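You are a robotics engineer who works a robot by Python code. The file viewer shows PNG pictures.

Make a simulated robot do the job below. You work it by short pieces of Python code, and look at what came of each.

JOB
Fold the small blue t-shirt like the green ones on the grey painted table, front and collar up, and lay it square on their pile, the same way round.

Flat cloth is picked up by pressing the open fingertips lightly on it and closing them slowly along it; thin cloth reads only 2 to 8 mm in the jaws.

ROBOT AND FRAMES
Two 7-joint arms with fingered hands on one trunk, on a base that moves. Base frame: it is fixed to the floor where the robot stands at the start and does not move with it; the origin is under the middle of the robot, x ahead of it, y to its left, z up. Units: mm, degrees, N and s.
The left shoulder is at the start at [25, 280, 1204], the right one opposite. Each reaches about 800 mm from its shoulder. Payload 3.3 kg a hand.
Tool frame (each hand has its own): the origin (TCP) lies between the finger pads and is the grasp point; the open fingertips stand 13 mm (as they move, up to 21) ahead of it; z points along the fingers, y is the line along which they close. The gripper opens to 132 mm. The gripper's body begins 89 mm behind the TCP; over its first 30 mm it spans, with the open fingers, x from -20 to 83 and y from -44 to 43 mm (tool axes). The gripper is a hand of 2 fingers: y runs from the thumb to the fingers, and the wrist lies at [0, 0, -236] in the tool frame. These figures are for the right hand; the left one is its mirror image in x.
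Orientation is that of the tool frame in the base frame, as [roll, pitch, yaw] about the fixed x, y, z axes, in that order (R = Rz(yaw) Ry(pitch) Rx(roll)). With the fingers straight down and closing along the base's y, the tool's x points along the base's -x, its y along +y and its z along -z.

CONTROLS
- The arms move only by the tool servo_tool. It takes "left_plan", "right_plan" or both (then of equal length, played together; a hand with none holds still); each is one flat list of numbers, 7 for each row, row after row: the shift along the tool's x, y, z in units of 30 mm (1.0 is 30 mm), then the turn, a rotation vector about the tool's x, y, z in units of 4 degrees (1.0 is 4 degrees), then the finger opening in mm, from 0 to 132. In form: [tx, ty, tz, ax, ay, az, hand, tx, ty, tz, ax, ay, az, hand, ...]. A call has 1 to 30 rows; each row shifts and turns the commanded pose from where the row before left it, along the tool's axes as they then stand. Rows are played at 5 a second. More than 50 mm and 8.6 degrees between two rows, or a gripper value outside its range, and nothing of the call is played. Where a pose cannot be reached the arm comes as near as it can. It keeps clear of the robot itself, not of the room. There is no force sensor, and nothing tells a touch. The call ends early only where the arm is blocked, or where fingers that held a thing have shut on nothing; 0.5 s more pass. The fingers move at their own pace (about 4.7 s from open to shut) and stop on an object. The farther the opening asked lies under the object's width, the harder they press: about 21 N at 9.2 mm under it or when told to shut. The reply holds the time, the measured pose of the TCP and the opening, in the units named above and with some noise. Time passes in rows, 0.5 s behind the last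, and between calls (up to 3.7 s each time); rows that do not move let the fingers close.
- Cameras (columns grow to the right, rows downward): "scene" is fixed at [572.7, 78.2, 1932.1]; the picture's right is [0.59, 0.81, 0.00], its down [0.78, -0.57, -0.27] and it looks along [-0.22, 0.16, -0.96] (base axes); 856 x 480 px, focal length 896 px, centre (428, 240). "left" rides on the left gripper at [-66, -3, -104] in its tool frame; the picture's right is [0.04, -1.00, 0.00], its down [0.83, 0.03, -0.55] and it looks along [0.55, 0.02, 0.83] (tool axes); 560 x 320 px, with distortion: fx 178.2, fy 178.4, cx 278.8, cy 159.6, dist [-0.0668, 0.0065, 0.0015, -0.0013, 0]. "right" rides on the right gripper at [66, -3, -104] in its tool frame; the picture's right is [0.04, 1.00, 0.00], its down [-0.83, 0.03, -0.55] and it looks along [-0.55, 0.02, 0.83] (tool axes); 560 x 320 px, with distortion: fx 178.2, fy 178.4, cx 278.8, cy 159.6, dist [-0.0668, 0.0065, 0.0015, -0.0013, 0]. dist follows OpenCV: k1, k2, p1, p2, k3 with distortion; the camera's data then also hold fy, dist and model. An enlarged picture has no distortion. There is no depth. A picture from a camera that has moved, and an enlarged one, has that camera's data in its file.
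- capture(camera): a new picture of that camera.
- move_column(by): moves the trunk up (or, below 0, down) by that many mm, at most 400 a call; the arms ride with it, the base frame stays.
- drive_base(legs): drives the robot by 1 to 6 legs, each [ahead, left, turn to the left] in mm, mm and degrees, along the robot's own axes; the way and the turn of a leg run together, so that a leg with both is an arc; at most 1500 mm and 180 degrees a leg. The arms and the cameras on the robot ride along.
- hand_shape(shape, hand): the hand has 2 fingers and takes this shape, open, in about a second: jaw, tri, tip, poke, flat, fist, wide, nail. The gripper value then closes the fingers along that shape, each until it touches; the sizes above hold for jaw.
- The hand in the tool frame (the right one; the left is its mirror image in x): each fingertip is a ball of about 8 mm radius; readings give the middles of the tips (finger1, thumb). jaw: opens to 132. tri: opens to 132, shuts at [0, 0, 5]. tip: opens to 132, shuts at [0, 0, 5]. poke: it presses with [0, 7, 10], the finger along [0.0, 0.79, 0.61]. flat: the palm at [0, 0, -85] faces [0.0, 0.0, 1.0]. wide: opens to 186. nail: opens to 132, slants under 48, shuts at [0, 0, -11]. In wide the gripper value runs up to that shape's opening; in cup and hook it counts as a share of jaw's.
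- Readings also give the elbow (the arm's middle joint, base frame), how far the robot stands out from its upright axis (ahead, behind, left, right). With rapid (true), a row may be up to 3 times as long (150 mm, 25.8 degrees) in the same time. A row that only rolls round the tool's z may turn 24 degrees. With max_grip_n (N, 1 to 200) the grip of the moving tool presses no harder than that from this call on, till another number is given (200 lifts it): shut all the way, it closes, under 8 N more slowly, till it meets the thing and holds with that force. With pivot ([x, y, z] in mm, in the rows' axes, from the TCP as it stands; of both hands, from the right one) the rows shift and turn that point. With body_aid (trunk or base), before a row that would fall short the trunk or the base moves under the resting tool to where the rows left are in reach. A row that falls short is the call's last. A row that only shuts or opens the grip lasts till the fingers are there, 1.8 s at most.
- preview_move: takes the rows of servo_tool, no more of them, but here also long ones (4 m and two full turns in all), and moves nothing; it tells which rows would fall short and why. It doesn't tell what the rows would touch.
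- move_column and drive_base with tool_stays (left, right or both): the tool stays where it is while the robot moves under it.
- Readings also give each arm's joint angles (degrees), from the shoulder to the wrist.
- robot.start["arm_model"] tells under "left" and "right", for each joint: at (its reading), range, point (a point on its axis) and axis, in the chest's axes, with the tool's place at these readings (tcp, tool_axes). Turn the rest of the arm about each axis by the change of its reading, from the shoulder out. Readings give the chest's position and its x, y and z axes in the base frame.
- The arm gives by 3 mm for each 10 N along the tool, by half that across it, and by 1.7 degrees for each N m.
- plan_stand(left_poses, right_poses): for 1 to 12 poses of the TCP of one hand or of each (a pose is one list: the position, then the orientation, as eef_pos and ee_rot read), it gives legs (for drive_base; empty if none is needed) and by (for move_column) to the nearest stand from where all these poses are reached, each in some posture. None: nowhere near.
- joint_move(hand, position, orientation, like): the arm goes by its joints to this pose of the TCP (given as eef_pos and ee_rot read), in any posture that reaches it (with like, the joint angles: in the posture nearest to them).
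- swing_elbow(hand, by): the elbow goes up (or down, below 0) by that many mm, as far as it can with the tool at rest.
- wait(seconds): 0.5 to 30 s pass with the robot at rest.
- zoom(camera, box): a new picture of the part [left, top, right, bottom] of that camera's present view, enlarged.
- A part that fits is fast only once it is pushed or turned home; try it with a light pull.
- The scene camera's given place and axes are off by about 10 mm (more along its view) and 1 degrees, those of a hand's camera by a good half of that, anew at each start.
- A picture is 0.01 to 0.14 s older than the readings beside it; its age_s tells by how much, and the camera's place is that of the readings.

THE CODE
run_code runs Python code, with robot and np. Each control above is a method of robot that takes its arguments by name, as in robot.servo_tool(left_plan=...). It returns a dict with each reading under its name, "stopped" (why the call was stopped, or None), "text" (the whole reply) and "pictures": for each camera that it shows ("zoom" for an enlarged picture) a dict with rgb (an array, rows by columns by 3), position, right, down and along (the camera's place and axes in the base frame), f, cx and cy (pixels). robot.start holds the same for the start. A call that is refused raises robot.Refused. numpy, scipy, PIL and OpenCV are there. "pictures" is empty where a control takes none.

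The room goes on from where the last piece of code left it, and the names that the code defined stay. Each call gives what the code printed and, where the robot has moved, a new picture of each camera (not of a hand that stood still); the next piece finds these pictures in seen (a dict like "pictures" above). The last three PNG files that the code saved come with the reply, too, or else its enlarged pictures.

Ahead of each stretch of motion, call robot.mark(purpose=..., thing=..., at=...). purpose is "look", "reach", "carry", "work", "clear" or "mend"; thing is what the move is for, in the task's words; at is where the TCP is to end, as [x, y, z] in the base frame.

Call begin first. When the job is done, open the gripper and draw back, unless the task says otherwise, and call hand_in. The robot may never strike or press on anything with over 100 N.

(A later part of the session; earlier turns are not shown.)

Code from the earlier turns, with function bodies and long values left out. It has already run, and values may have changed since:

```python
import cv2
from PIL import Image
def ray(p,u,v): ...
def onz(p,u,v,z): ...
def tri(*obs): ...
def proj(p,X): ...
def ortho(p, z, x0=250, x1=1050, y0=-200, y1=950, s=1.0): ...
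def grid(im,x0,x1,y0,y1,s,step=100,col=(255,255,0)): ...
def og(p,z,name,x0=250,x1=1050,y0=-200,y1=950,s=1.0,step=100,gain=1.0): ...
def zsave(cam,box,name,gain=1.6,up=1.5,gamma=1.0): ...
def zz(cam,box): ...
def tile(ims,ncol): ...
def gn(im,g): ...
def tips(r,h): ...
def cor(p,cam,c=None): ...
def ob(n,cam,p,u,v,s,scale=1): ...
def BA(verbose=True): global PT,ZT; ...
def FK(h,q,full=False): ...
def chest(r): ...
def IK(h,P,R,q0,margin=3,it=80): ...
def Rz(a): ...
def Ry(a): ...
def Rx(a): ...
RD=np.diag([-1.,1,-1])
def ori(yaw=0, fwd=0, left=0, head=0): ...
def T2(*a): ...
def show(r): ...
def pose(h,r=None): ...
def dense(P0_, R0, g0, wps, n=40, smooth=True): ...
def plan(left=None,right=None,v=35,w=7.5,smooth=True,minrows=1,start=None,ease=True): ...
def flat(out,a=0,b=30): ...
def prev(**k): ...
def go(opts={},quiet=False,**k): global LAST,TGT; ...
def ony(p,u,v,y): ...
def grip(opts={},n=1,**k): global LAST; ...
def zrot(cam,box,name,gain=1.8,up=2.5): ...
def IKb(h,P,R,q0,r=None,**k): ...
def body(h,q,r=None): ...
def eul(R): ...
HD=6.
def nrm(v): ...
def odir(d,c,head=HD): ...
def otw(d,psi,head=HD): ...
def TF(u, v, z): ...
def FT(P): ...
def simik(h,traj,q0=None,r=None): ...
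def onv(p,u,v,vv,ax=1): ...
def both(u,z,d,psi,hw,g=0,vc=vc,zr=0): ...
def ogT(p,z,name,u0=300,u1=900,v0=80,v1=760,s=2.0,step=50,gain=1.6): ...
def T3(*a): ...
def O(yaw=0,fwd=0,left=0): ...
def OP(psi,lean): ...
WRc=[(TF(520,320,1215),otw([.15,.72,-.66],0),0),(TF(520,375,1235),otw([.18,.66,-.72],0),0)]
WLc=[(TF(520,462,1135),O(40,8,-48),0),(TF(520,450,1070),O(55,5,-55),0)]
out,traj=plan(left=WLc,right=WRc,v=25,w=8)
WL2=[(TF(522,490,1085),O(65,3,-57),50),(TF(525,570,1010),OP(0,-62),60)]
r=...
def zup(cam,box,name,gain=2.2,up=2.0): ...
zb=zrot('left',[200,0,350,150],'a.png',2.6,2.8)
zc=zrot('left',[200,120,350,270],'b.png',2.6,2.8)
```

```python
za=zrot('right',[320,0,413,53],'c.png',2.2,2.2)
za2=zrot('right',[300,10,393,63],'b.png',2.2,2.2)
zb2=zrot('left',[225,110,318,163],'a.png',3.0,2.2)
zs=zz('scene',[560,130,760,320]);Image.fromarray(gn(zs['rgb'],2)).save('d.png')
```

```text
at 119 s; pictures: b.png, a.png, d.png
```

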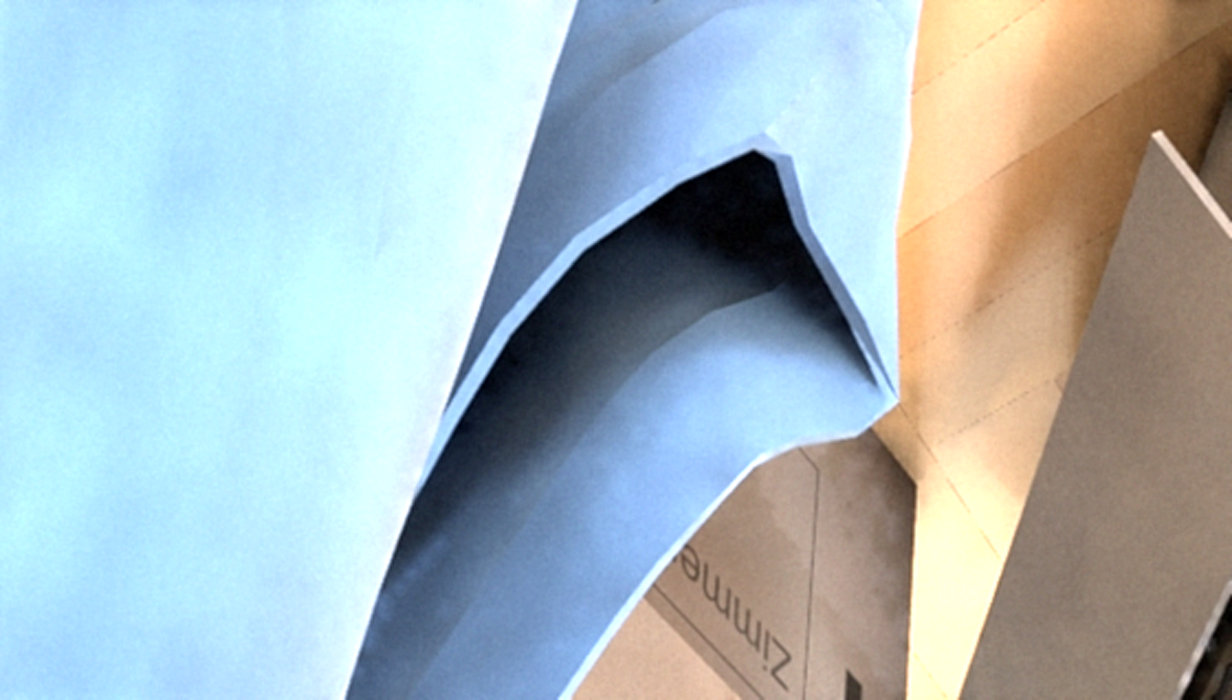

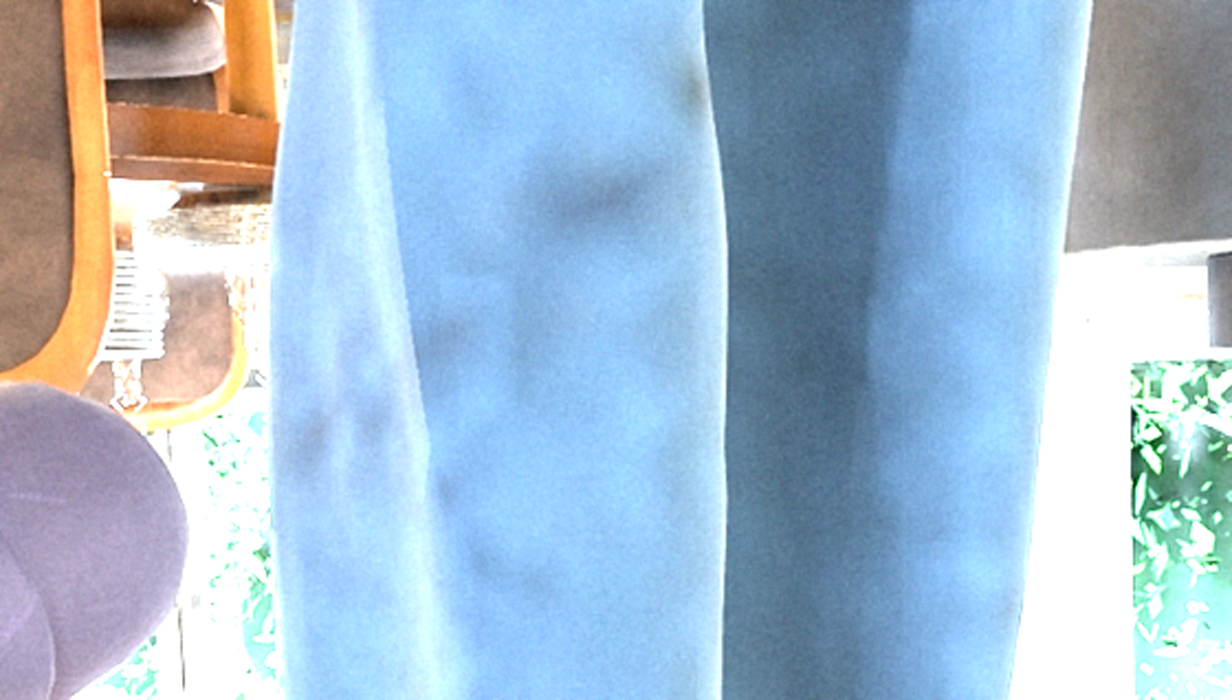

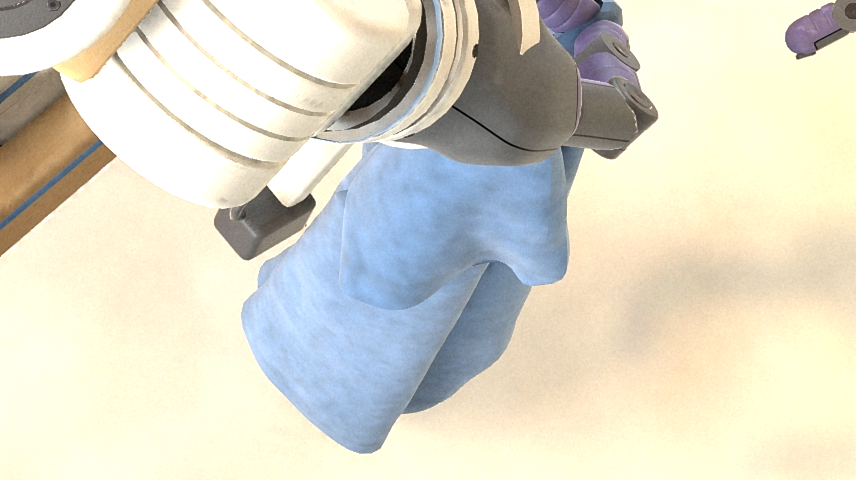

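```python
print('nL',T3((za2,'right',898,402,2.2),(zc,'left',585,470,2.8)))
print('front band kink',T3((za2,'right',765,135,2.2),(zc,'left',585,470,2.8)))
q=cor(zb2,'left')
for n,(u,v) in dict(edge=(272,470),seam1=(430,350),seam2=(600,195),ridge=(722,250)).items(): print(n,[onv(q,u/2.2,v/2.2,vv) for vv in (380,400,420,440)])
q=cor(zb,'left')
for n,(u,v) in dict(cufftop=(638,315),cuff2=(735,335),kink=(825,600)).items(): print(n,[onv(q,u/2.8,v/2.8,vv) for vv in (380,400,420,440)])
q=cor(za2,'right')
for n,(u,v) in dict(e1=(912,130),e2=(920,0)).items():
    print(n,[FT(onz(q,u/2.2,v/2.2,z)) for z in (1050,1020,990,960)])
```

```text
nL (array([ 454.3,  401.8, 1099.7]), [0.4, 0.4])
front band kink (array([ 461.7,  390.3, 1097.4]), [10.9, 10.9])
edge [array([ 463.,  380., 1008.]), array([ 467.,  400., 1007.]), array([ 471.,  420., 1007.]), array([ 475.,  440., 1006.])]
seam1 [array([484., 380., 993.]), array([487., 400., 993.]), array([490., 420., 994.]), array([492., 440., 994.])]
seam2 [array([507., 380., 974.]), array([509., 400., 975.]), array([510., 420., 977.]), array([511., 440., 979.])]
ridge [array([523., 380., 981.]), array([523., 400., 982.]), array([524., 420., 984.]), array([524., 440., 985.])]
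cufftop [array([477., 380., 845.]), array([480., 400., 855.]), array([483., 420., 865.]), array([486., 440., 876.])]
cuff2 [array([505., 380., 852.]), array([507., 400., 862.]), array([508., 420., 871.]), array([509., 440., 881.])]
kink [array([530., 380., 929.]), array([530., 400., 934.]), array([529., 420., 938.]), array([529., 440., 943.])]
e1 [array([ 448.6,  416.6, 1050. ]), array([ 440.4,  438.2, 1020. ]), array([432.3, 459.9, 990. ]), array([424.2, 481.6, 960. ])]
e2 [array([ 452.6,  405.4, 1050. ]), array([ 445.1,  425.5, 1020. ]), array([437.5, 445.6, 990. ]), array([429.9, 465.7, 960. ])]
at 119 s; pictures: none, as the robot has not moved
```

```python
Rr0=pose('right')[1]
WRc=[(TF(535,375,1235),Rz(-45)@Rr0,0),(TF(550,375,1235),Rz(-90)@Rr0,0)]
def OA(az,tilt,cam_under=True,h='left'):
    # fingers point toward azimuth az (table frame), tilt from straight down; jaws close horizontally
    R=Rz(HD+az)@Ry(-tilt)@RD
    flip=(h=='left')==cam_under
    return R@Rz(180) if flip else R
print(np.round(OA(-90,62)-OP(0,-62),3).max())
WLc=[(TF(505,560,1025),OA(-70,58),50),(TF(490,520,1035),OA(-48,55),44)]
r=prev(right=WRc,left=WLc,v=25,w=6)
if 'every row is in reach' in r['text']:
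    robot.mark(purpose='reach',thing='small blue t-shirt, left shoulder',at=WLc[-1][0].round().tolist())
    r=go(right=WRc,left=WLc,v=25,w=6)
```

```text
0.0
17 rows: left hand would fall short: row 16, 17 (row 16: joint 4 at its end (1 is at the shoulder); short by 6.0 mm and 2.0 degrees; the last pose is in reach with the trunk moved by -50.0 mm; with body_aid the robot looks for a place from which the rows are in reach)
right hand would fall short: row 15, 16 (row 15: the arm would meet the robot's body; short by 2.0 mm and 5.0 degrees; no clear posture reaches the last pose from here; it does with the base 0.0 mm ahead and 100.0 to the left; it does with the tool turned by [11.0, 1.0, 10.0] degrees about the base axes; with body_aid the robot looks for a place from which the rows are in reach)
left fingertips at the last pose, as now bent (base frame): [[411.0, 538.0, 1032.0], [460.0, 594.0, 1033.0]]
right fingertips at the last pose, as now bent (base frame): [[512.0, 436.0, 1229.0], [511.0, 423.0, 1232.0]]
at 119 s; pictures: scene
```

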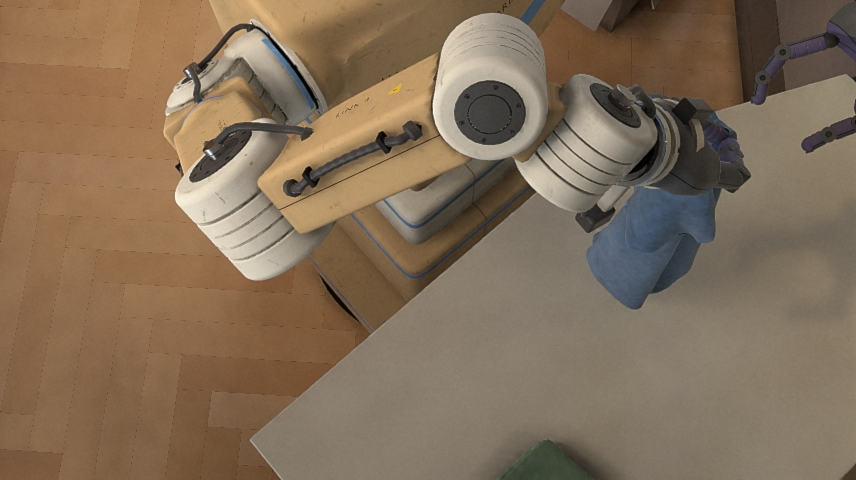

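```python
WRc=[(TF(575,345,1235),Rz(-45)@Rr0,0),(TF(625,315,1235),Rz(-90)@Rr0,0)]
WLc=[(TF(545,535,1025),OA(-70,58),50),(TF(565,465,1035),OA(-50,55),44)]
r=prev(right=WRc,left=WLc,v=25,w=6)
if 'every row is in reach' in r['text']:
    robot.mark(purpose='reach',thing='small blue t-shirt, left shoulder',at=WLc[-1][0].round().tolist())
    r=go(right=WRc,left=WLc,v=25,w=6)
```

```text
17 rows: right hand would fall short: row 16, 17 (row 16: the arm would meet the robot's body; short by 7.0 mm and 6.0 degrees; the last pose is in reach with the trunk moved by 100.0 mm; with body_aid the robot looks for a place from which the rows are in reach)
left fingertips at the last pose, as now bent (base frame): [[490.0, 492.0, 1032.0], [542.0, 547.0, 1033.0]]
right fingertips at the last pose, as now bent (base frame): [[593.0, 384.0, 1229.0], [592.0, 371.0, 1232.0]]
at 119 s; pictures: scene
```

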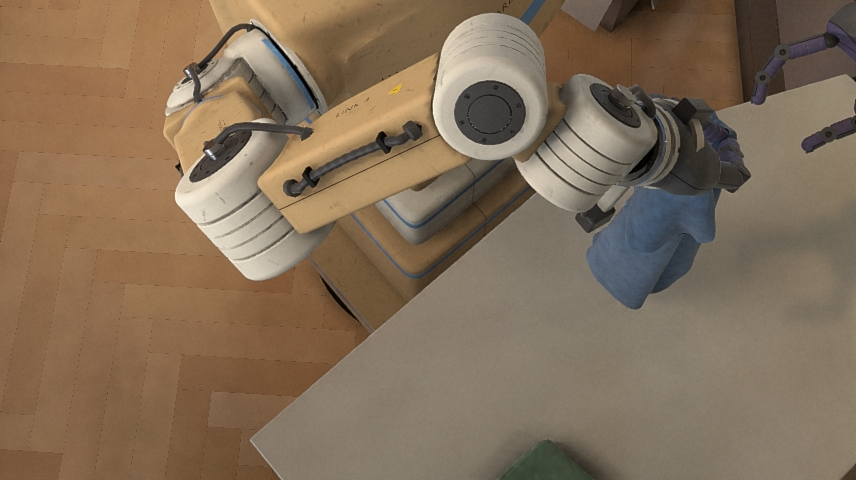

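```python
WRc=[(TF(575,345,1235),odir([.45,.5,-.73],[-.7,.7,0]),0),(TF(625,315,1235),odir([.64,.2,-.74],[-.1,1,0]),0)]
r=prev(right=WRc,left=WLc,v=25,w=6)
if 'every row is in reach' in r['text']:
    robot.mark(purpose='reach',thing='small blue t-shirt, left shoulder',at=WLc[-1][0].round().tolist())
    r=go(right=WRc,left=WLc,v=25,w=6)
```

```text
14 rows: every row is in reach
left fingertips at the last pose, as now bent (base frame): [[490.0, 492.0, 1032.0], [542.0, 546.0, 1033.0]]
right fingertips at the last pose, as now bent (base frame): [[590.0, 387.0, 1231.0], [593.0, 374.0, 1231.0]]
t 123.2 stopped None
left [513.0, 520.9, 1034.9] [-179.9, -55.4, -44.1] w 43.2 q [106.0, 47.9, -74.4, 127.5, -57.7, -8.5, 33.6] el [270.0, 878.0, 1157.0]
right [588.4, 376.7, 1235.3] [172.3, 41.8, -168.3] w 0.0 q [154.8, -0.7, -108.6, 60.2, -72.3, 32.1, 60.5] el [285.0, 148.0, 1354.0]
base [78.4, 378.8, 6.1] chest [96.1, 380.2, 1103.0]
left err [-0.3 -0.6 -0.1] 0.4
right err [-0.2 -1.9  0.3] 0.2
at 123 s; pictures: scene, right, left
```

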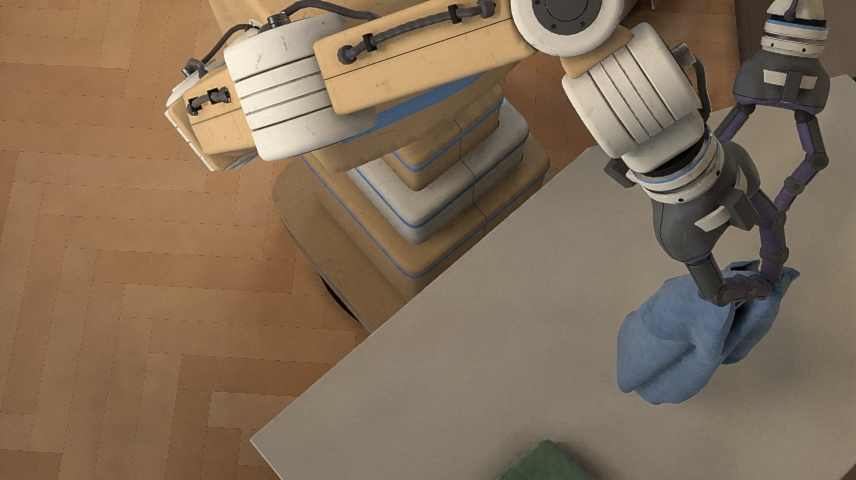

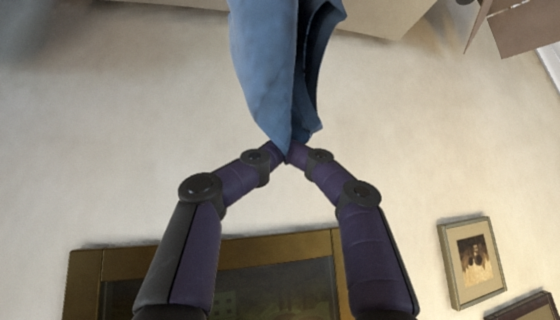

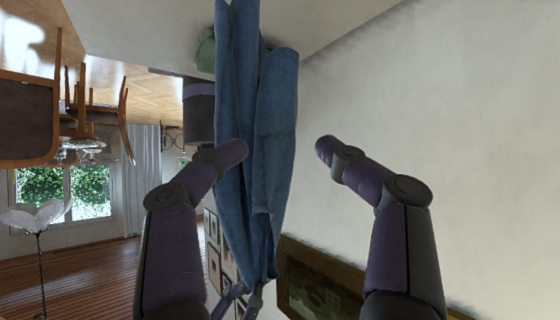

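```python
zb=zrot('left',[200,35,350,175],'a.png',2.6,2.8)
zc=zrot('left',[200,140,350,290],'b.png',2.6,2.8)
zs=zrot('scene',[600,230,830,420],'c.png',2.0,1.7)
za=zz('right',[270,0,400,75])
```

```text
at 124 s; pictures: a.png, b.png, c.png
```

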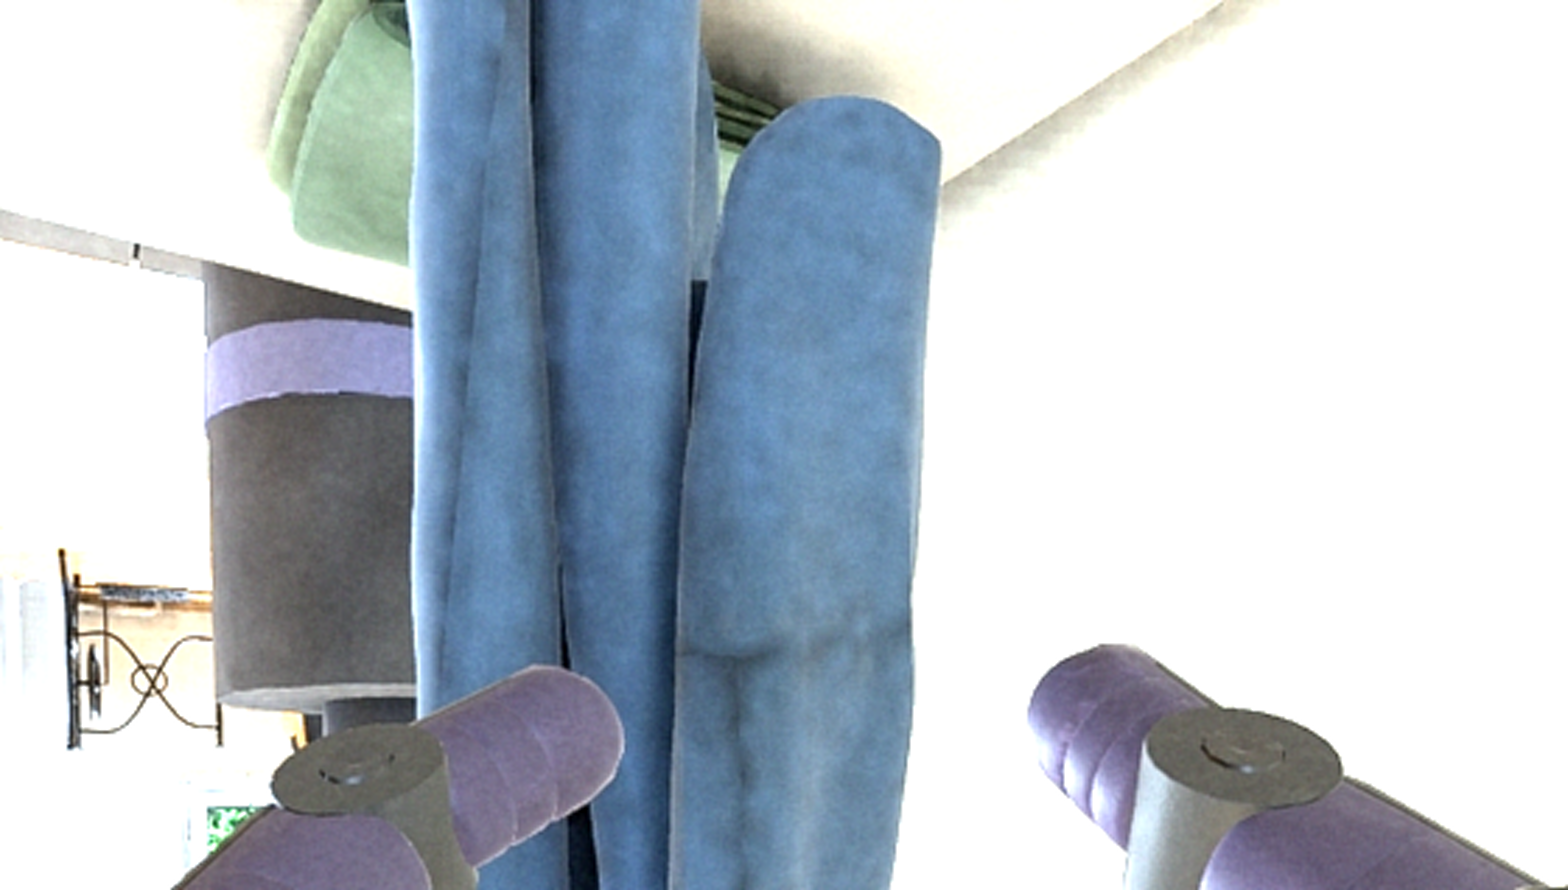

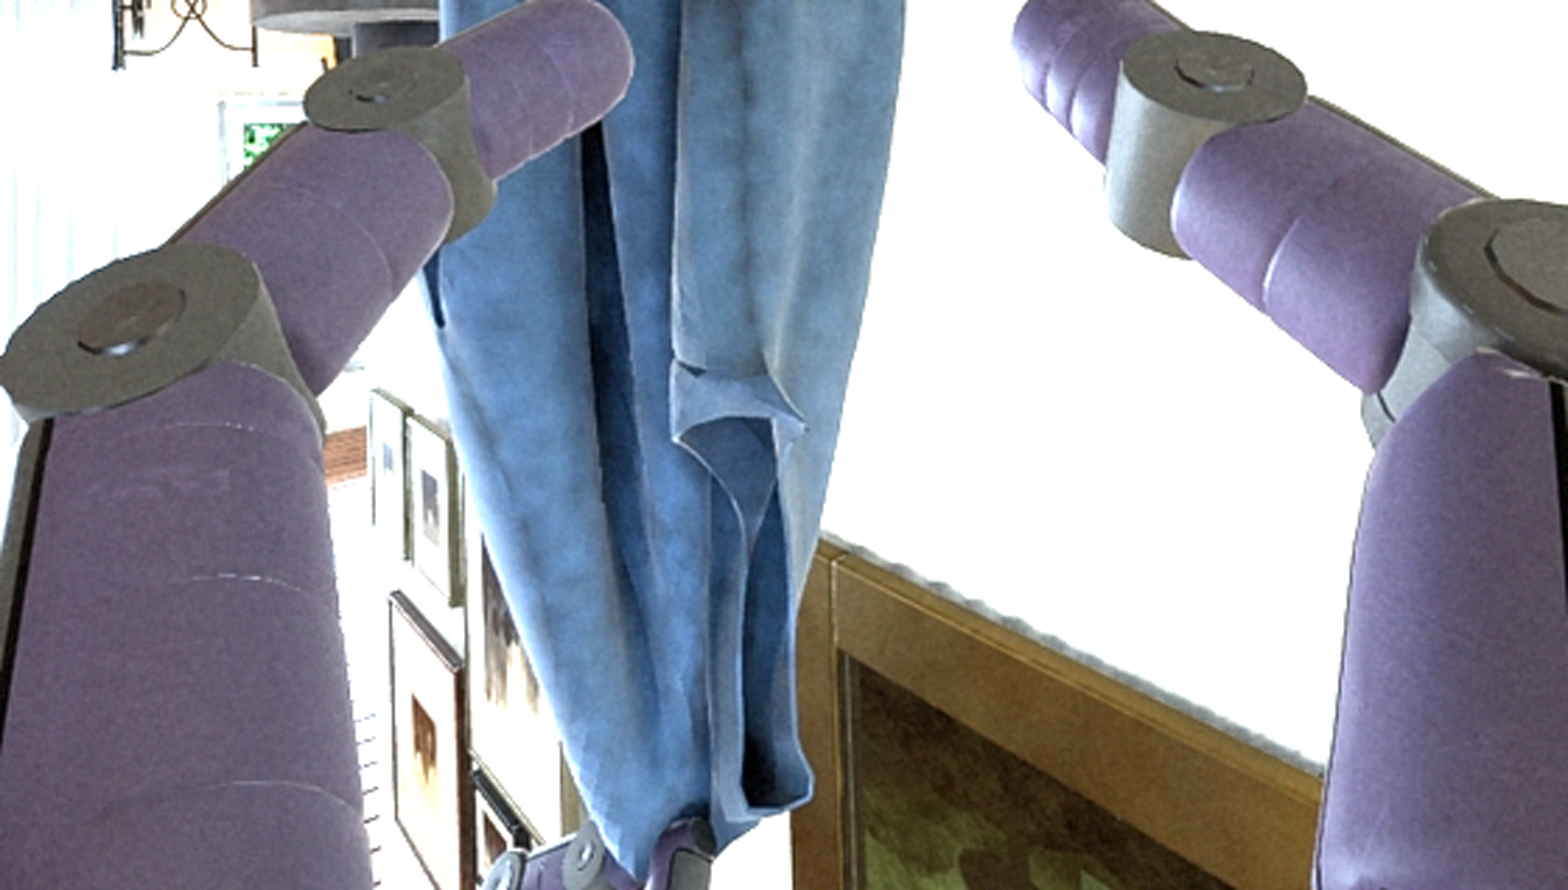

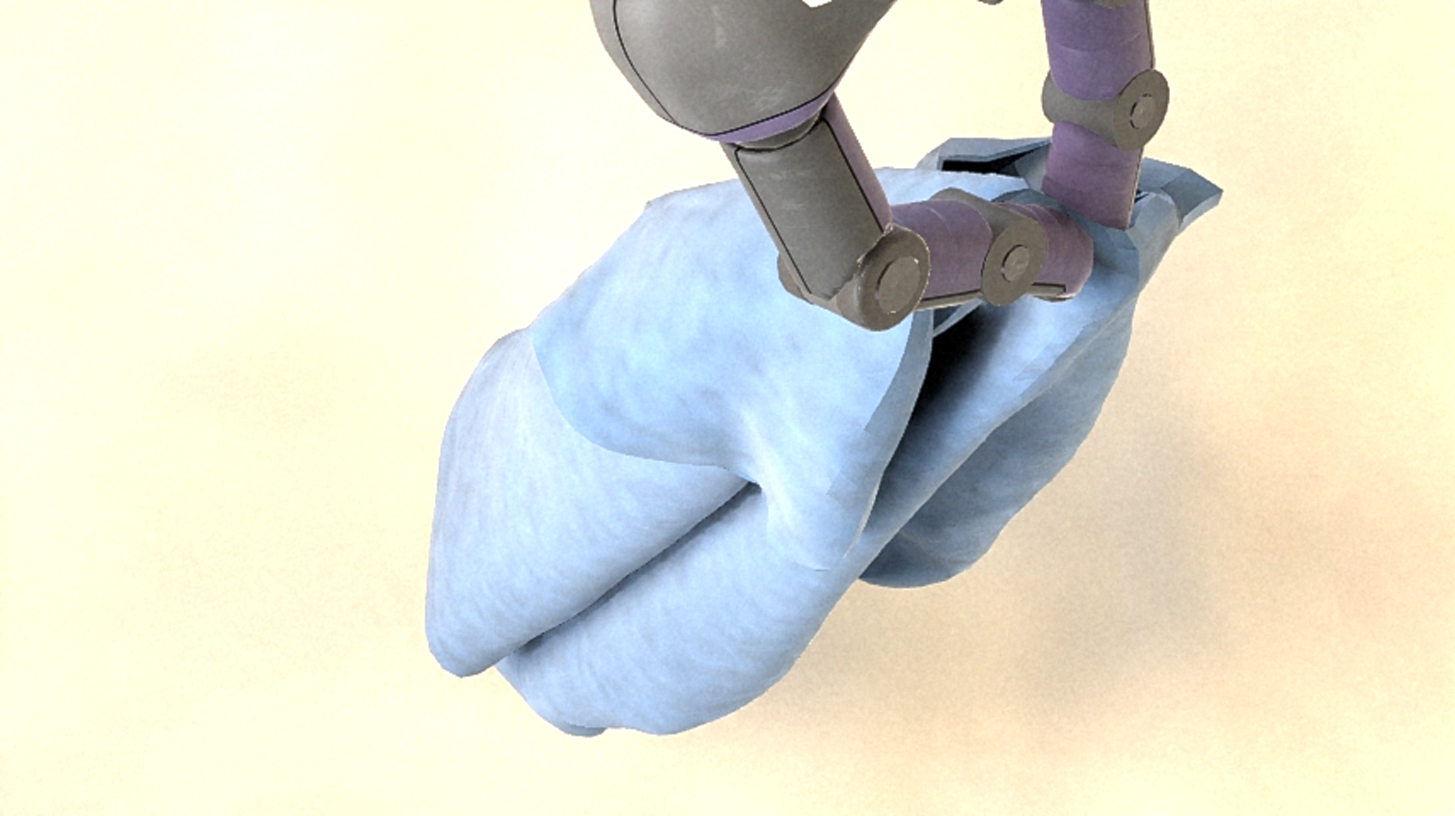

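```python
Image.fromarray(cv2.resize(gn(za['rgb'],2.0),None,fx=2.4,fy=2.4,interpolation=cv2.INTER_CUBIC)).save('a.png')
print('nR',T3((zs,'scene',1222,192,1.7),(zc,'left',810,795,2.8)))
print('nL a',T3((zs,'scene',948,140,1.7),(zc,'left',805,428,2.8)))
print('nL b',T3((zs,'scene',948,140,1.7),(zc,'left',675,440,2.8)))
q=cor(zb,'left')
for n,(u,v) in dict(sh=(742,660),l=(678,655),r=(912,630),cuff=(845,97)).items(): print(n,[onv(q,u/2.8,v/2.8,vv) for vv in (350,365,380,395,410)])
```

```text
nR (array([ 643.9,  356.6, 1206.5]), [0.3, 0.3])
nL a (array([ 613.3,  379.1, 1100.6]), [12.8, 12.8])
nL b (array([ 603.8,  365.7, 1107.9]), [0.4, 0.4])
sh [array([ 637.,  350., 1005.]), array([ 626.,  365., 1008.]), array([ 615.,  380., 1010.]), array([ 605.,  395., 1013.]), array([ 594.,  410., 1015.])]
l [array([ 619.,  350., 1005.]), array([ 610.,  365., 1007.]), array([ 600.,  380., 1010.]), array([ 591.,  395., 1013.]), array([ 582.,  410., 1015.])]
r [array([693., 350., 994.]), array([678., 365., 997.]), array([ 663.,  380., 1000.]), array([ 648.,  395., 1004.]), array([ 634.,  410., 1007.])]
cuff [array([675., 350., 858.]), array([662., 365., 871.]), array([648., 380., 884.]), array([635., 395., 897.]), array([621., 410., 910.])]
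at 124 s; pictures: a.png
```

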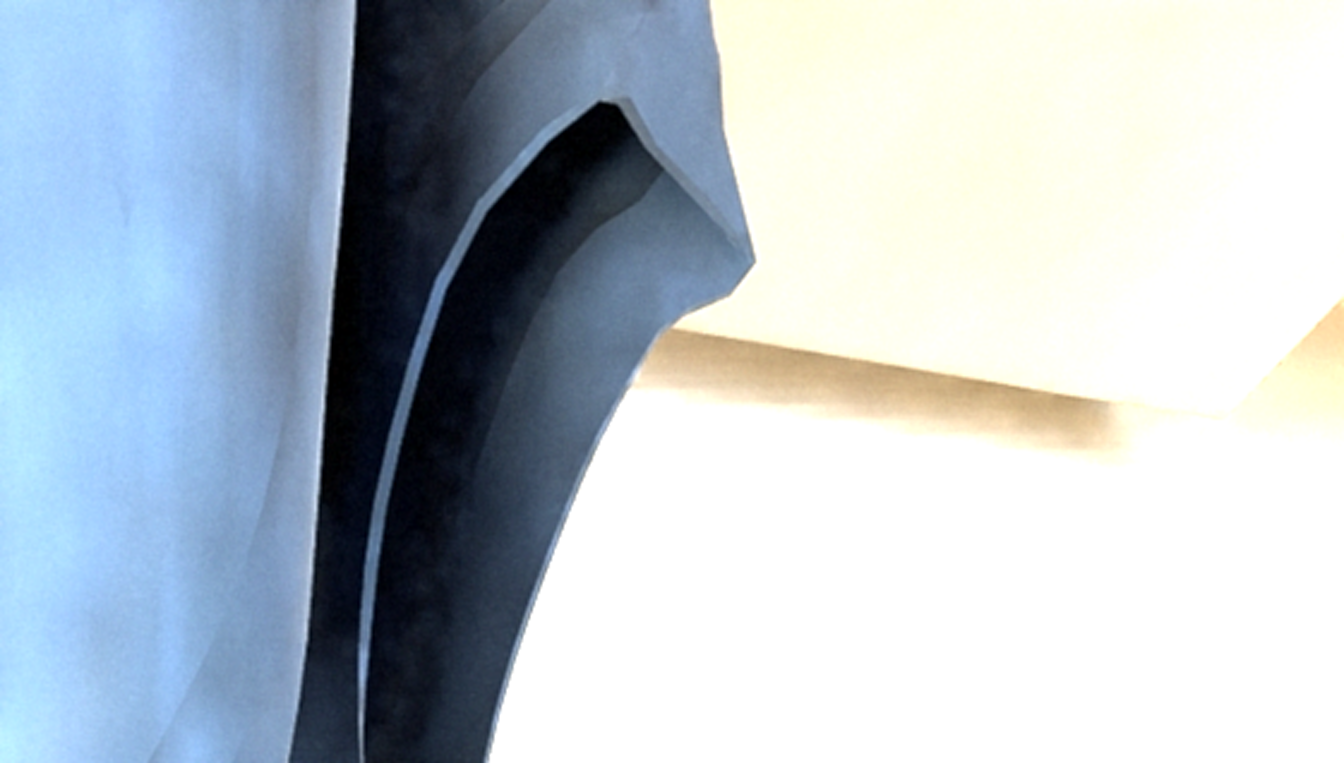

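```python
print('nL back corner',T3((za,'right',755,260,2.4),(zc,'left',805,428,2.8)))
print('nL front corner',T3((za,'right',615,98,2.4),(zc,'left',675,440,2.8)))
print('collar base',T3((za,'right',720,80,2.4),(zc,'left',765,372,2.8)))
print(FT(cor(zb,'left')['position']))
```

```text
nL back corner (array([ 621. ,  388.4, 1103.7]), [0.5, 0.5])
nL front corner (array([ 605.8,  362. , 1109.1]), [0.1, 0.1])
collar base (array([ 614.4,  382.4, 1091.1]), [1.6, 1.6])
[ 489.   557.  1039.5]
at 124 s; pictures: none, as the robot has not moved
```

```python
Rl=OA(-50,55)
G=TF(627,379,1010)
robot.mark(purpose='reach',thing='small blue t-shirt, left shoulder',at=G.round().tolist())
r=go(left=[(TF(600,412,1015),Rl,58),(G,Rl,58)],v=18)
zb=zrot('left',[200,90,360,210],'a.png',2.6,2.)
r=grip(left=0,n=2);print(r['left_fingertips'])
zc=zrot('left',[200,90,360,210],'b.png',2.6,2.)
```

```text
t 126.4 stopped None
left [583.7, 442.2, 1009.4] [-179.6, -54.7, -44.5] w 56.8 q [101.6, 28.2, -78.8, 106.3, -54.0, -15.1, 25.3] el [336.0, 800.0, 1147.0]
right [588.3, 376.4, 1235.4] [172.3, 41.8, -168.3] w 0.0 q [154.8, -0.8, -108.6, 60.2, -72.4, 32.1, 60.5] el [284.0, 148.0, 1354.0]
base [78.4, 378.8, 6.1] chest [96.5, 379.8, 1103.0]
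left err [-0.2 -0.3 -0.6] 0.4
t 129.3 stopped None
left [583.8, 442.4, 1009.4] [-179.6, -54.7, -44.5] w 0.0 q [101.6, 28.2, -78.8, 106.3, -54.0, -15.2, 25.3] el [336.0, 800.0, 1147.0]
right [588.5, 376.4, 1235.3] [172.3, 41.8, -168.3] w 0.0 q [154.8, -0.8, -108.6, 60.2, -72.4, 32.2, 60.5] el [284.0, 148.0, 1354.0]
base [78.4, 378.8, 6.1] chest [96.6, 379.8, 1103.0]
[[0.3, 10.6, 5.5], [0.1, -6.4, 5.8]]
at 129 s; pictures: scene, left, a.png, b.png
```

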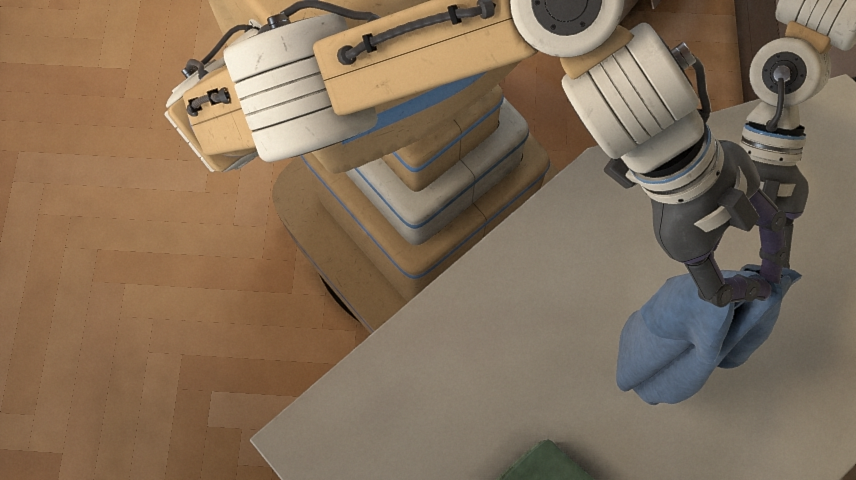

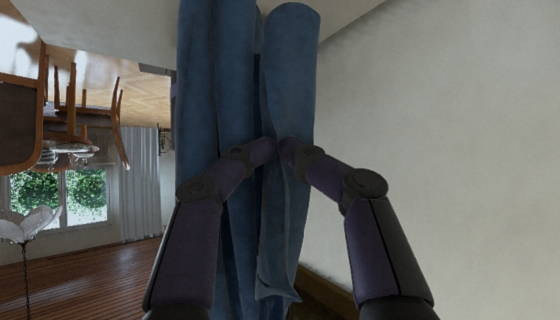

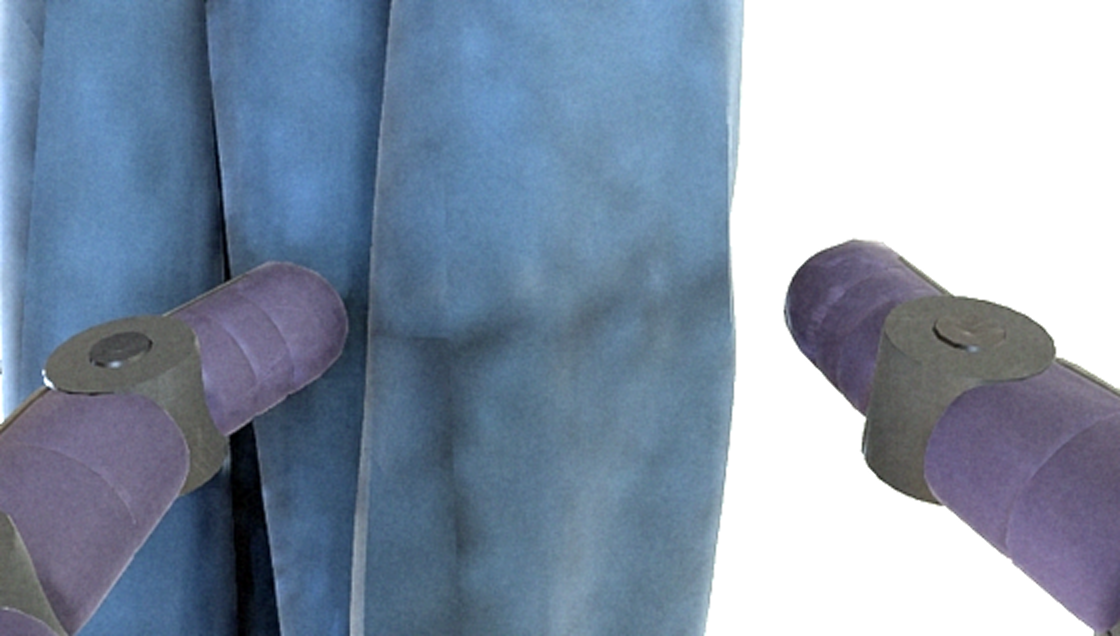

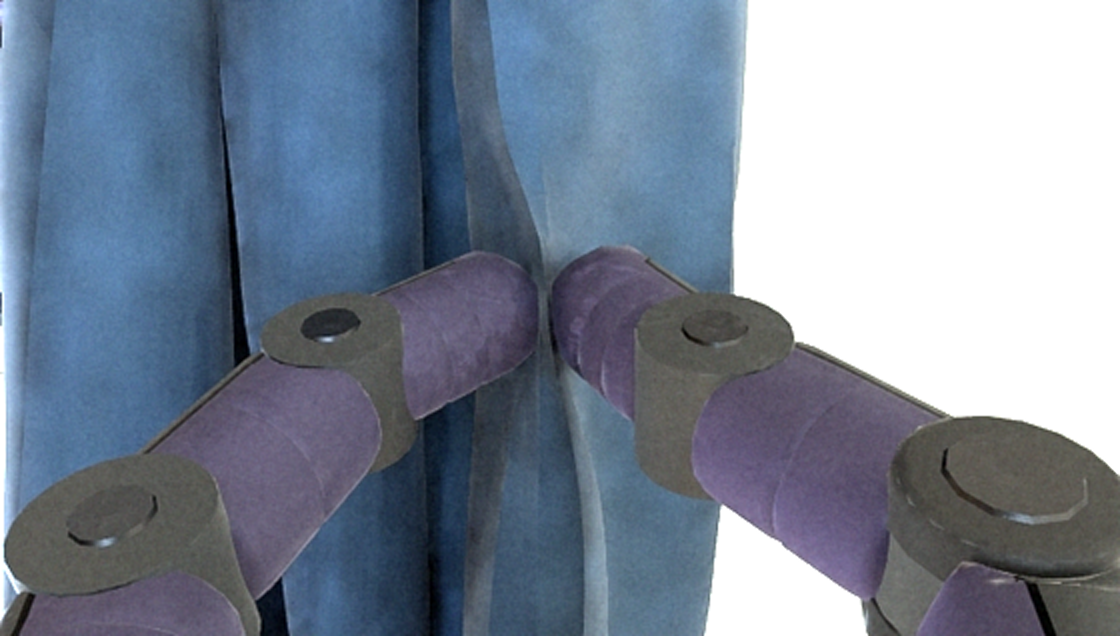

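```python
WRc=[(TF(635,308,1220),odir([.5,.45,-.73],[-.7,.7,0]),0),(TF(645,308,1180),odir([.4,.62,-.67],[-1,0,0]),0)]
WLc=[(TF(638,480,1070),odir([.5,-.65,-.57],[-.92,-.3,0]),0),(TF(645,545,1165),odir([.4,-.62,-.67],[-1,0,0]),0)]
print(FT(pose('left')[1][:,1]*100),FT(pose('right')[1][:,1]*100))
out,traj=plan(left=WLc,right=WRc,v=25,w=7)
print(np.linalg.norm(traj['left'][0]-traj['right'][0],axis=1).round())
r=prev(right=WRc,left=WLc,v=25,w=7)
if 'every row is in reach' in r['text']:
    robot.mark(purpose='work',thing='small blue t-shirt: spread it by the shoulders',at=WLc[-1][0].round().tolist())
    r=go(right=WRc,left=WLc,v=25,w=7)
```

```text
[-76.8 -64.   -0.4] [-18.7  97.7  10. ]
[235. 235. 233. 231. 230. 229. 228. 227. 228. 230. 234. 237.]
11 rows: every row is in reach
left fingertips at the last pose, as now bent (base frame): [[577.0, 602.0, 1158.0], [591.0, 608.0, 1163.0]]
right fingertips at the last pose, as now bent (base frame): [[603.0, 380.0, 1174.0], [614.0, 377.0, 1178.0]]
t 132.1 stopped None
left [584.2, 609.8, 1165.6] [-156.8, -42.8, -83.4] w 0.0 q [130.6, 36.3, -87.9, 71.3, -71.9, 33.3, -26.2] el [266.0, 829.0, 1256.0]
right [609.1, 373.6, 1180.0] [-156.8, 43.0, -84.1] w 0.0 q [141.6, 21.8, -110.3, 75.3, -41.9, 38.2, 2.1] el [343.0, 39.0, 1306.0]
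base [78.4, 378.8, 6.1] chest [96.7, 379.5, 1103.2]
left err [-0.3  0.4  0.6] 0.4
right err [-0.2 -0.1  0. ] 0.5
at 132 s; pictures: scene, right, left
```

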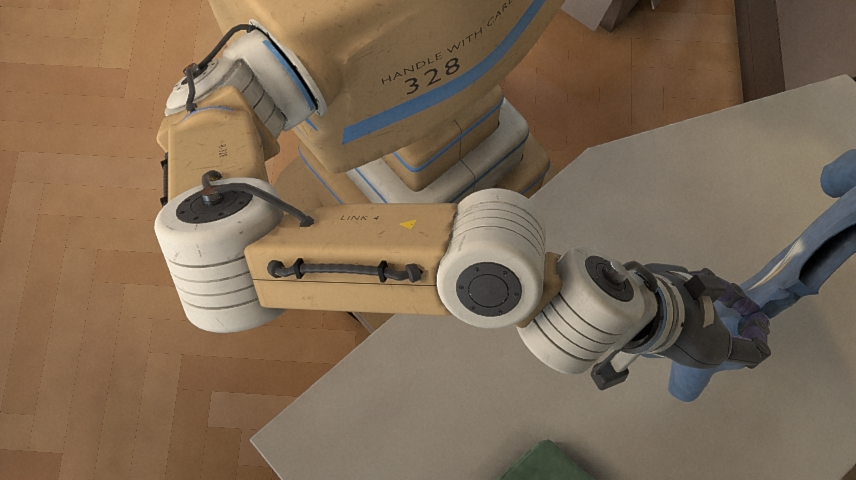

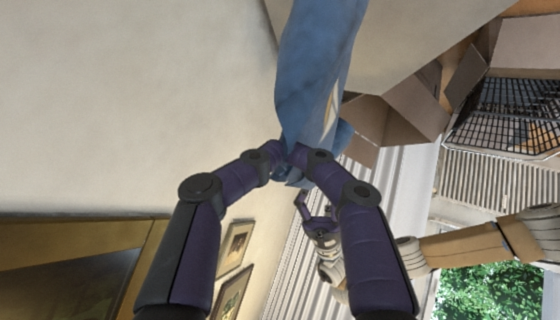

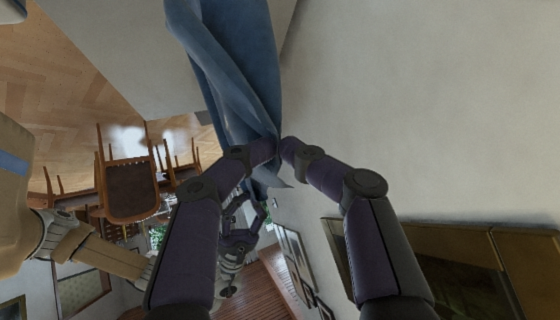

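```python
zs=zrot('scene',[600,130,856,420],'c.png',2.0,1.8)
zb=zrot('left',[120,0,360,210],'a.png',2.4,2.6)
za=zrot('right',[220,0,420,200],'b.png',1.7,2.6)
```

```text
at 135 s; pictures: c.png, a.png, b.png
```

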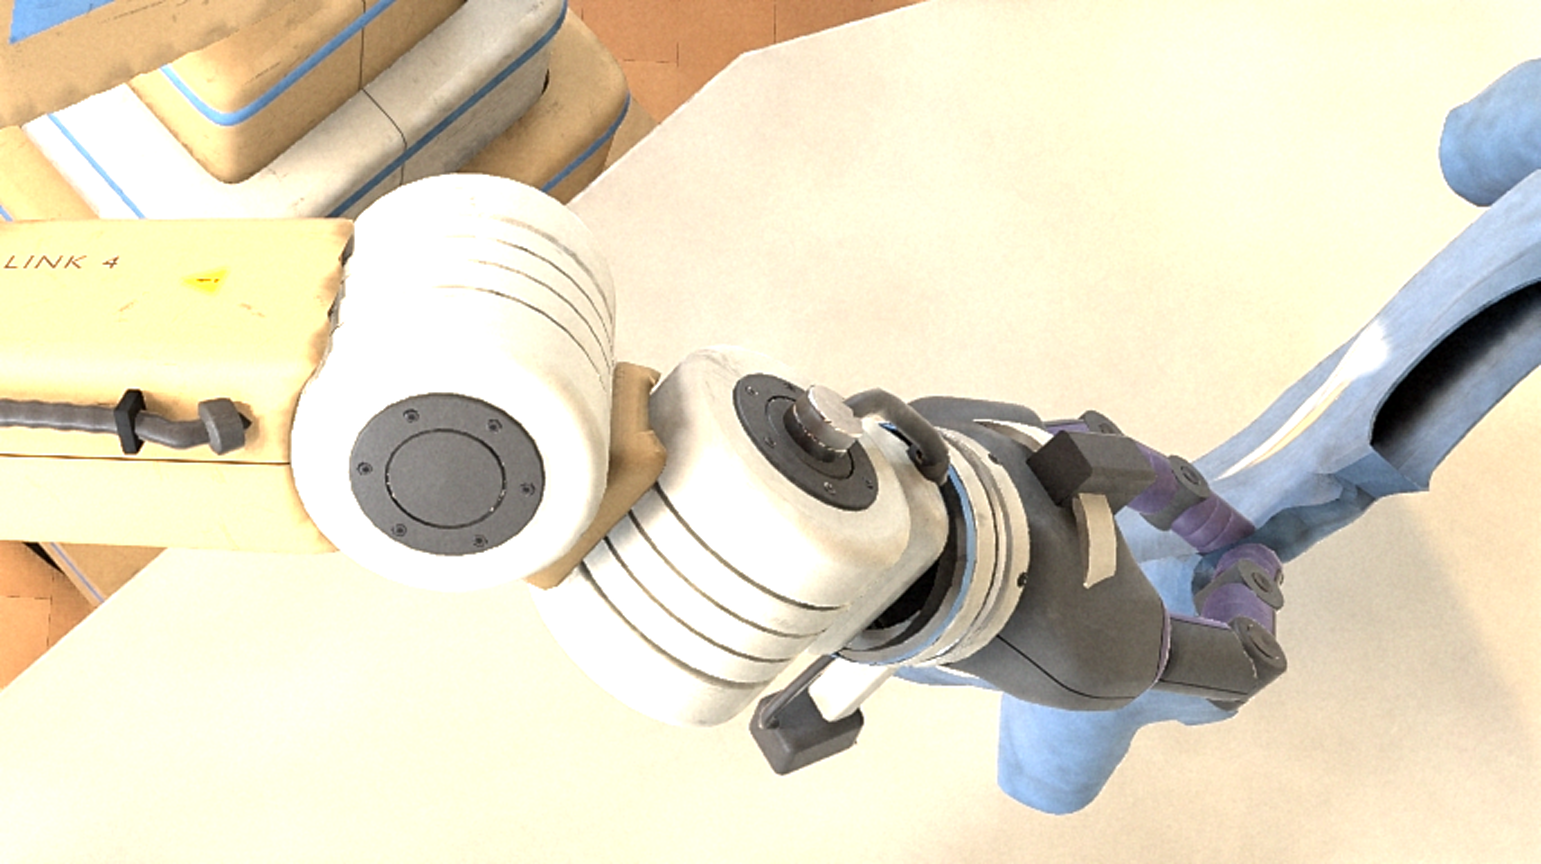

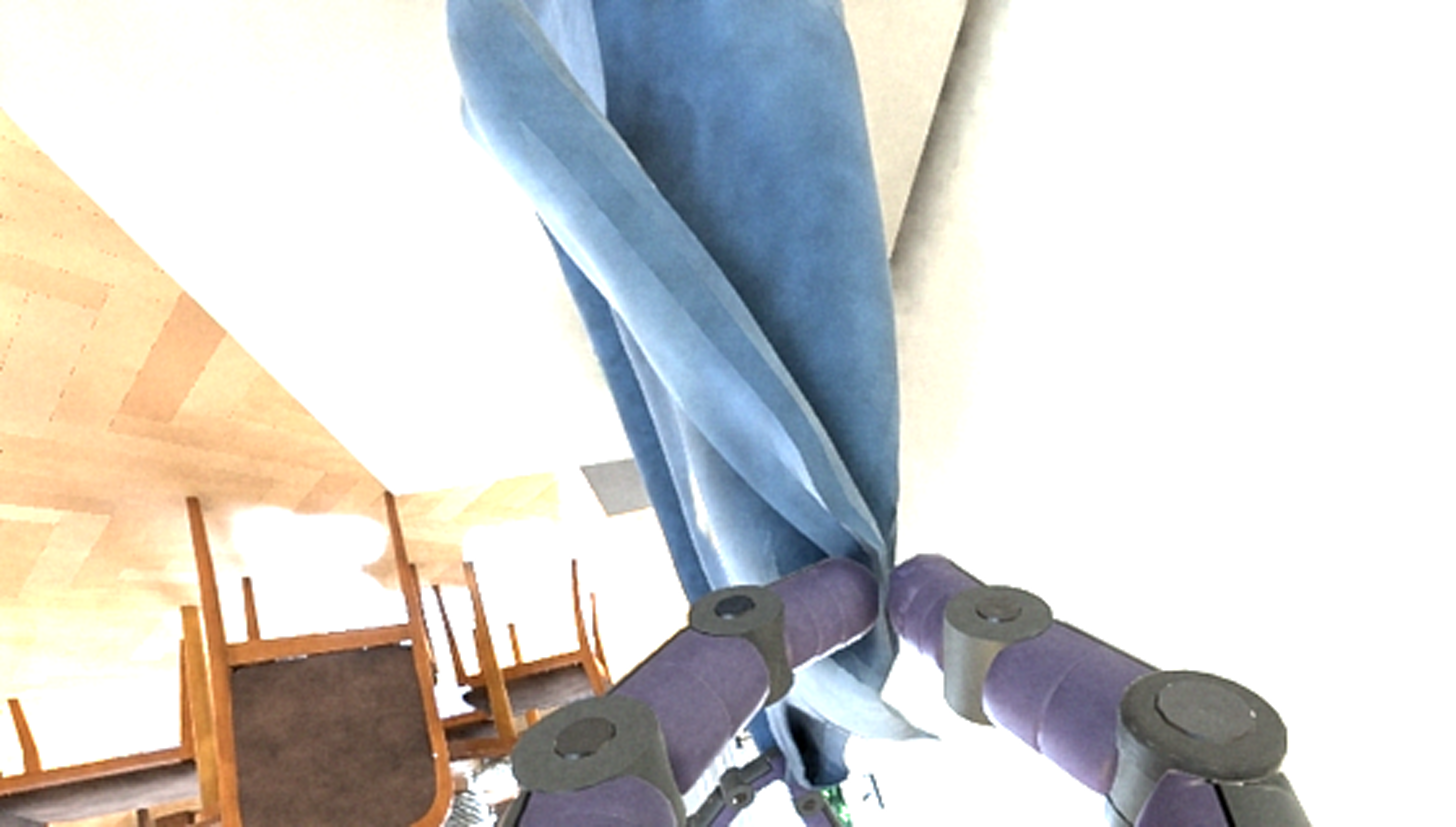

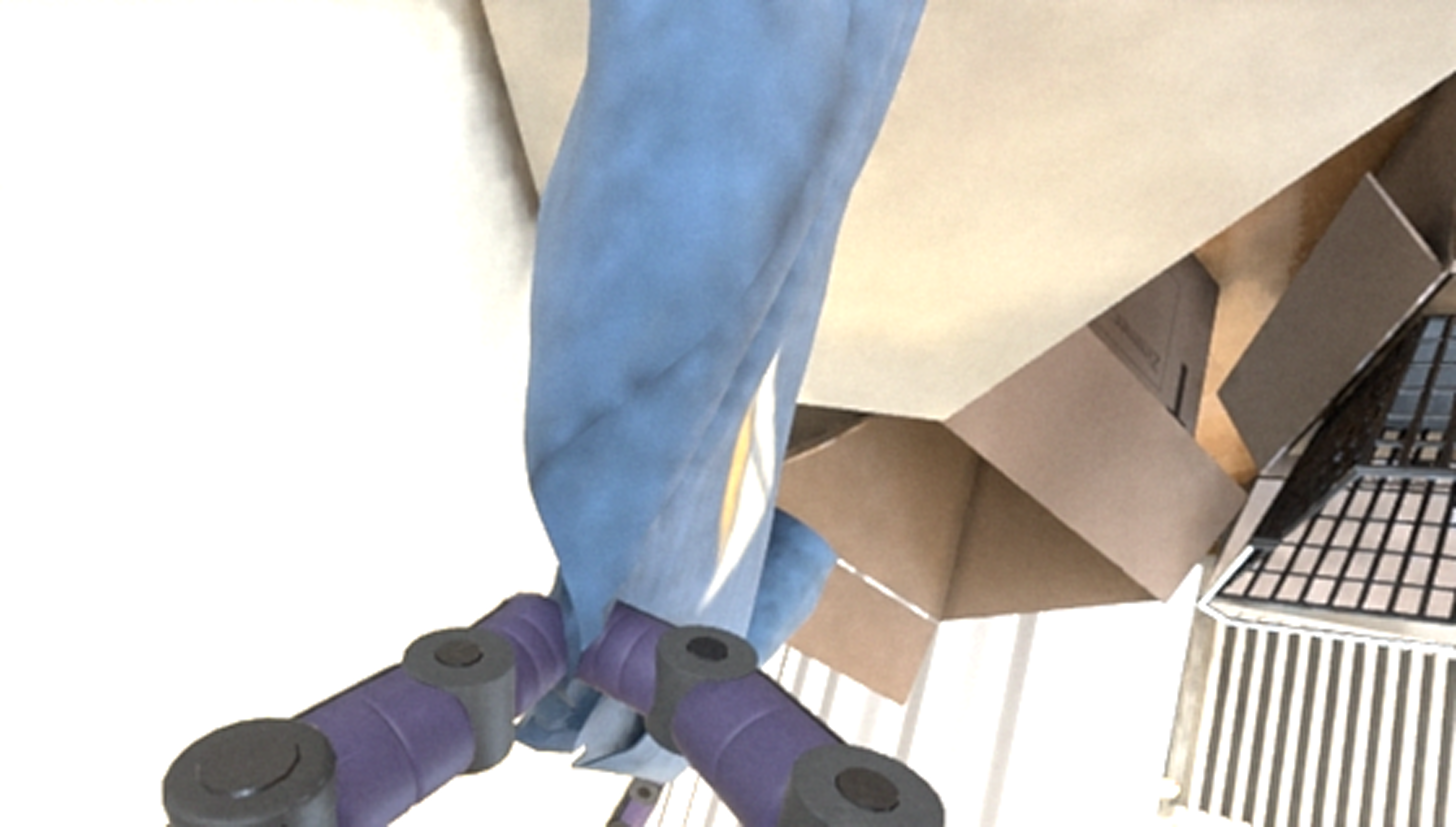

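```python
robot.mark(purpose='work',thing='small blue t-shirt: lay it face down on the table',at=TF(815,545,1135).round().tolist())
r=robot.drive_base(legs=[[45,0,0]]);LAST=r;show(r)
WRc=[(TF(815,305,1150),odir([.72,.45,-.52],[-1,0,-.5]),0)]
WLc=[(TF(815,545,1135),odir([.72,-.1,-.68],[-.75,.45,-.6]),0)]
out,traj=plan(left=WLc,right=WRc,v=25,w=7)
for h in traj: print(simik(h,traj[h])[::3].round())
r=prev(right=WRc,left=WLc,v=25,w=7)
if 'every row is in reach' in r['text']:
    r=go(right=WRc,left=WLc,v=18,w=6)
```

```text
t 136.2 stopped None
left [629.2, 614.6, 1165.6] [-156.7, -42.8, -83.4] w 0.0 q [130.5, 36.4, -87.8, 71.6, -71.9, 33.0, -25.9] el [311.0, 834.0, 1256.0]
right [653.9, 378.8, 1180.1] [-156.8, 43.1, -84.2] w 0.0 q [141.7, 21.8, -110.2, 75.5, -42.0, 38.0, 2.3] el [388.0, 44.0, 1306.0]
base [126.1, 384.0, 5.9] chest [141.7, 384.4, 1103.2]
[[ 130.   36.  -89.   70.  -72.   34.  -27.    1.]
 [ 134.   27.  -99.   62.  -71.   31.  -41.    0.]
 [ 135.   18. -108.   57.  -66.   25.  -53.    0.]
 [ 135.   11. -115.   57.  -60.   15.  -62.    0.]]
[[ 141.   21. -111.   74.  -42.   38.    2.    1.]
 [ 140.   18. -114.   72.  -39.   32.   -3.    2.]
 [ 138.   15. -117.   70.  -35.   24.   -8.    2.]
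 [ 135.   12. -121.   67.  -31.   15.  -14.    0.]]
10 rows: every row is in reach
left fingertips at the last pose, as now bent (base frame): [[751.0, 631.0, 1123.0], [760.0, 626.0, 1135.0]]
right fingertips at the last pose, as now bent (base frame): [[778.0, 393.0, 1142.0], [785.0, 391.0, 1151.0]]
t 139.8 stopped None
left [754.4, 626.7, 1135.0] [-134.6, 13.7, -105.3] w 0.0 q [136.1, 10.9, -118.1, 59.5, -57.7, 14.1, -61.2] el [346.0, 718.0, 1290.0]
right [779.6, 388.1, 1150.2] [-125.7, 26.5, -69.5] w 0.0 q [134.5, 12.7, -119.6, 68.4, -31.7, 12.8, -15.3] el [417.0, 91.0, 1282.0]
base [126.1, 384.0, 5.9] chest [142.7, 384.0, 1102.8]
left err [ 0.8 -0.5  0. ] 0.2
right err [ 0.9 -0.4  0.2] 0.2
at 140 s; pictures: scene, right, left
```

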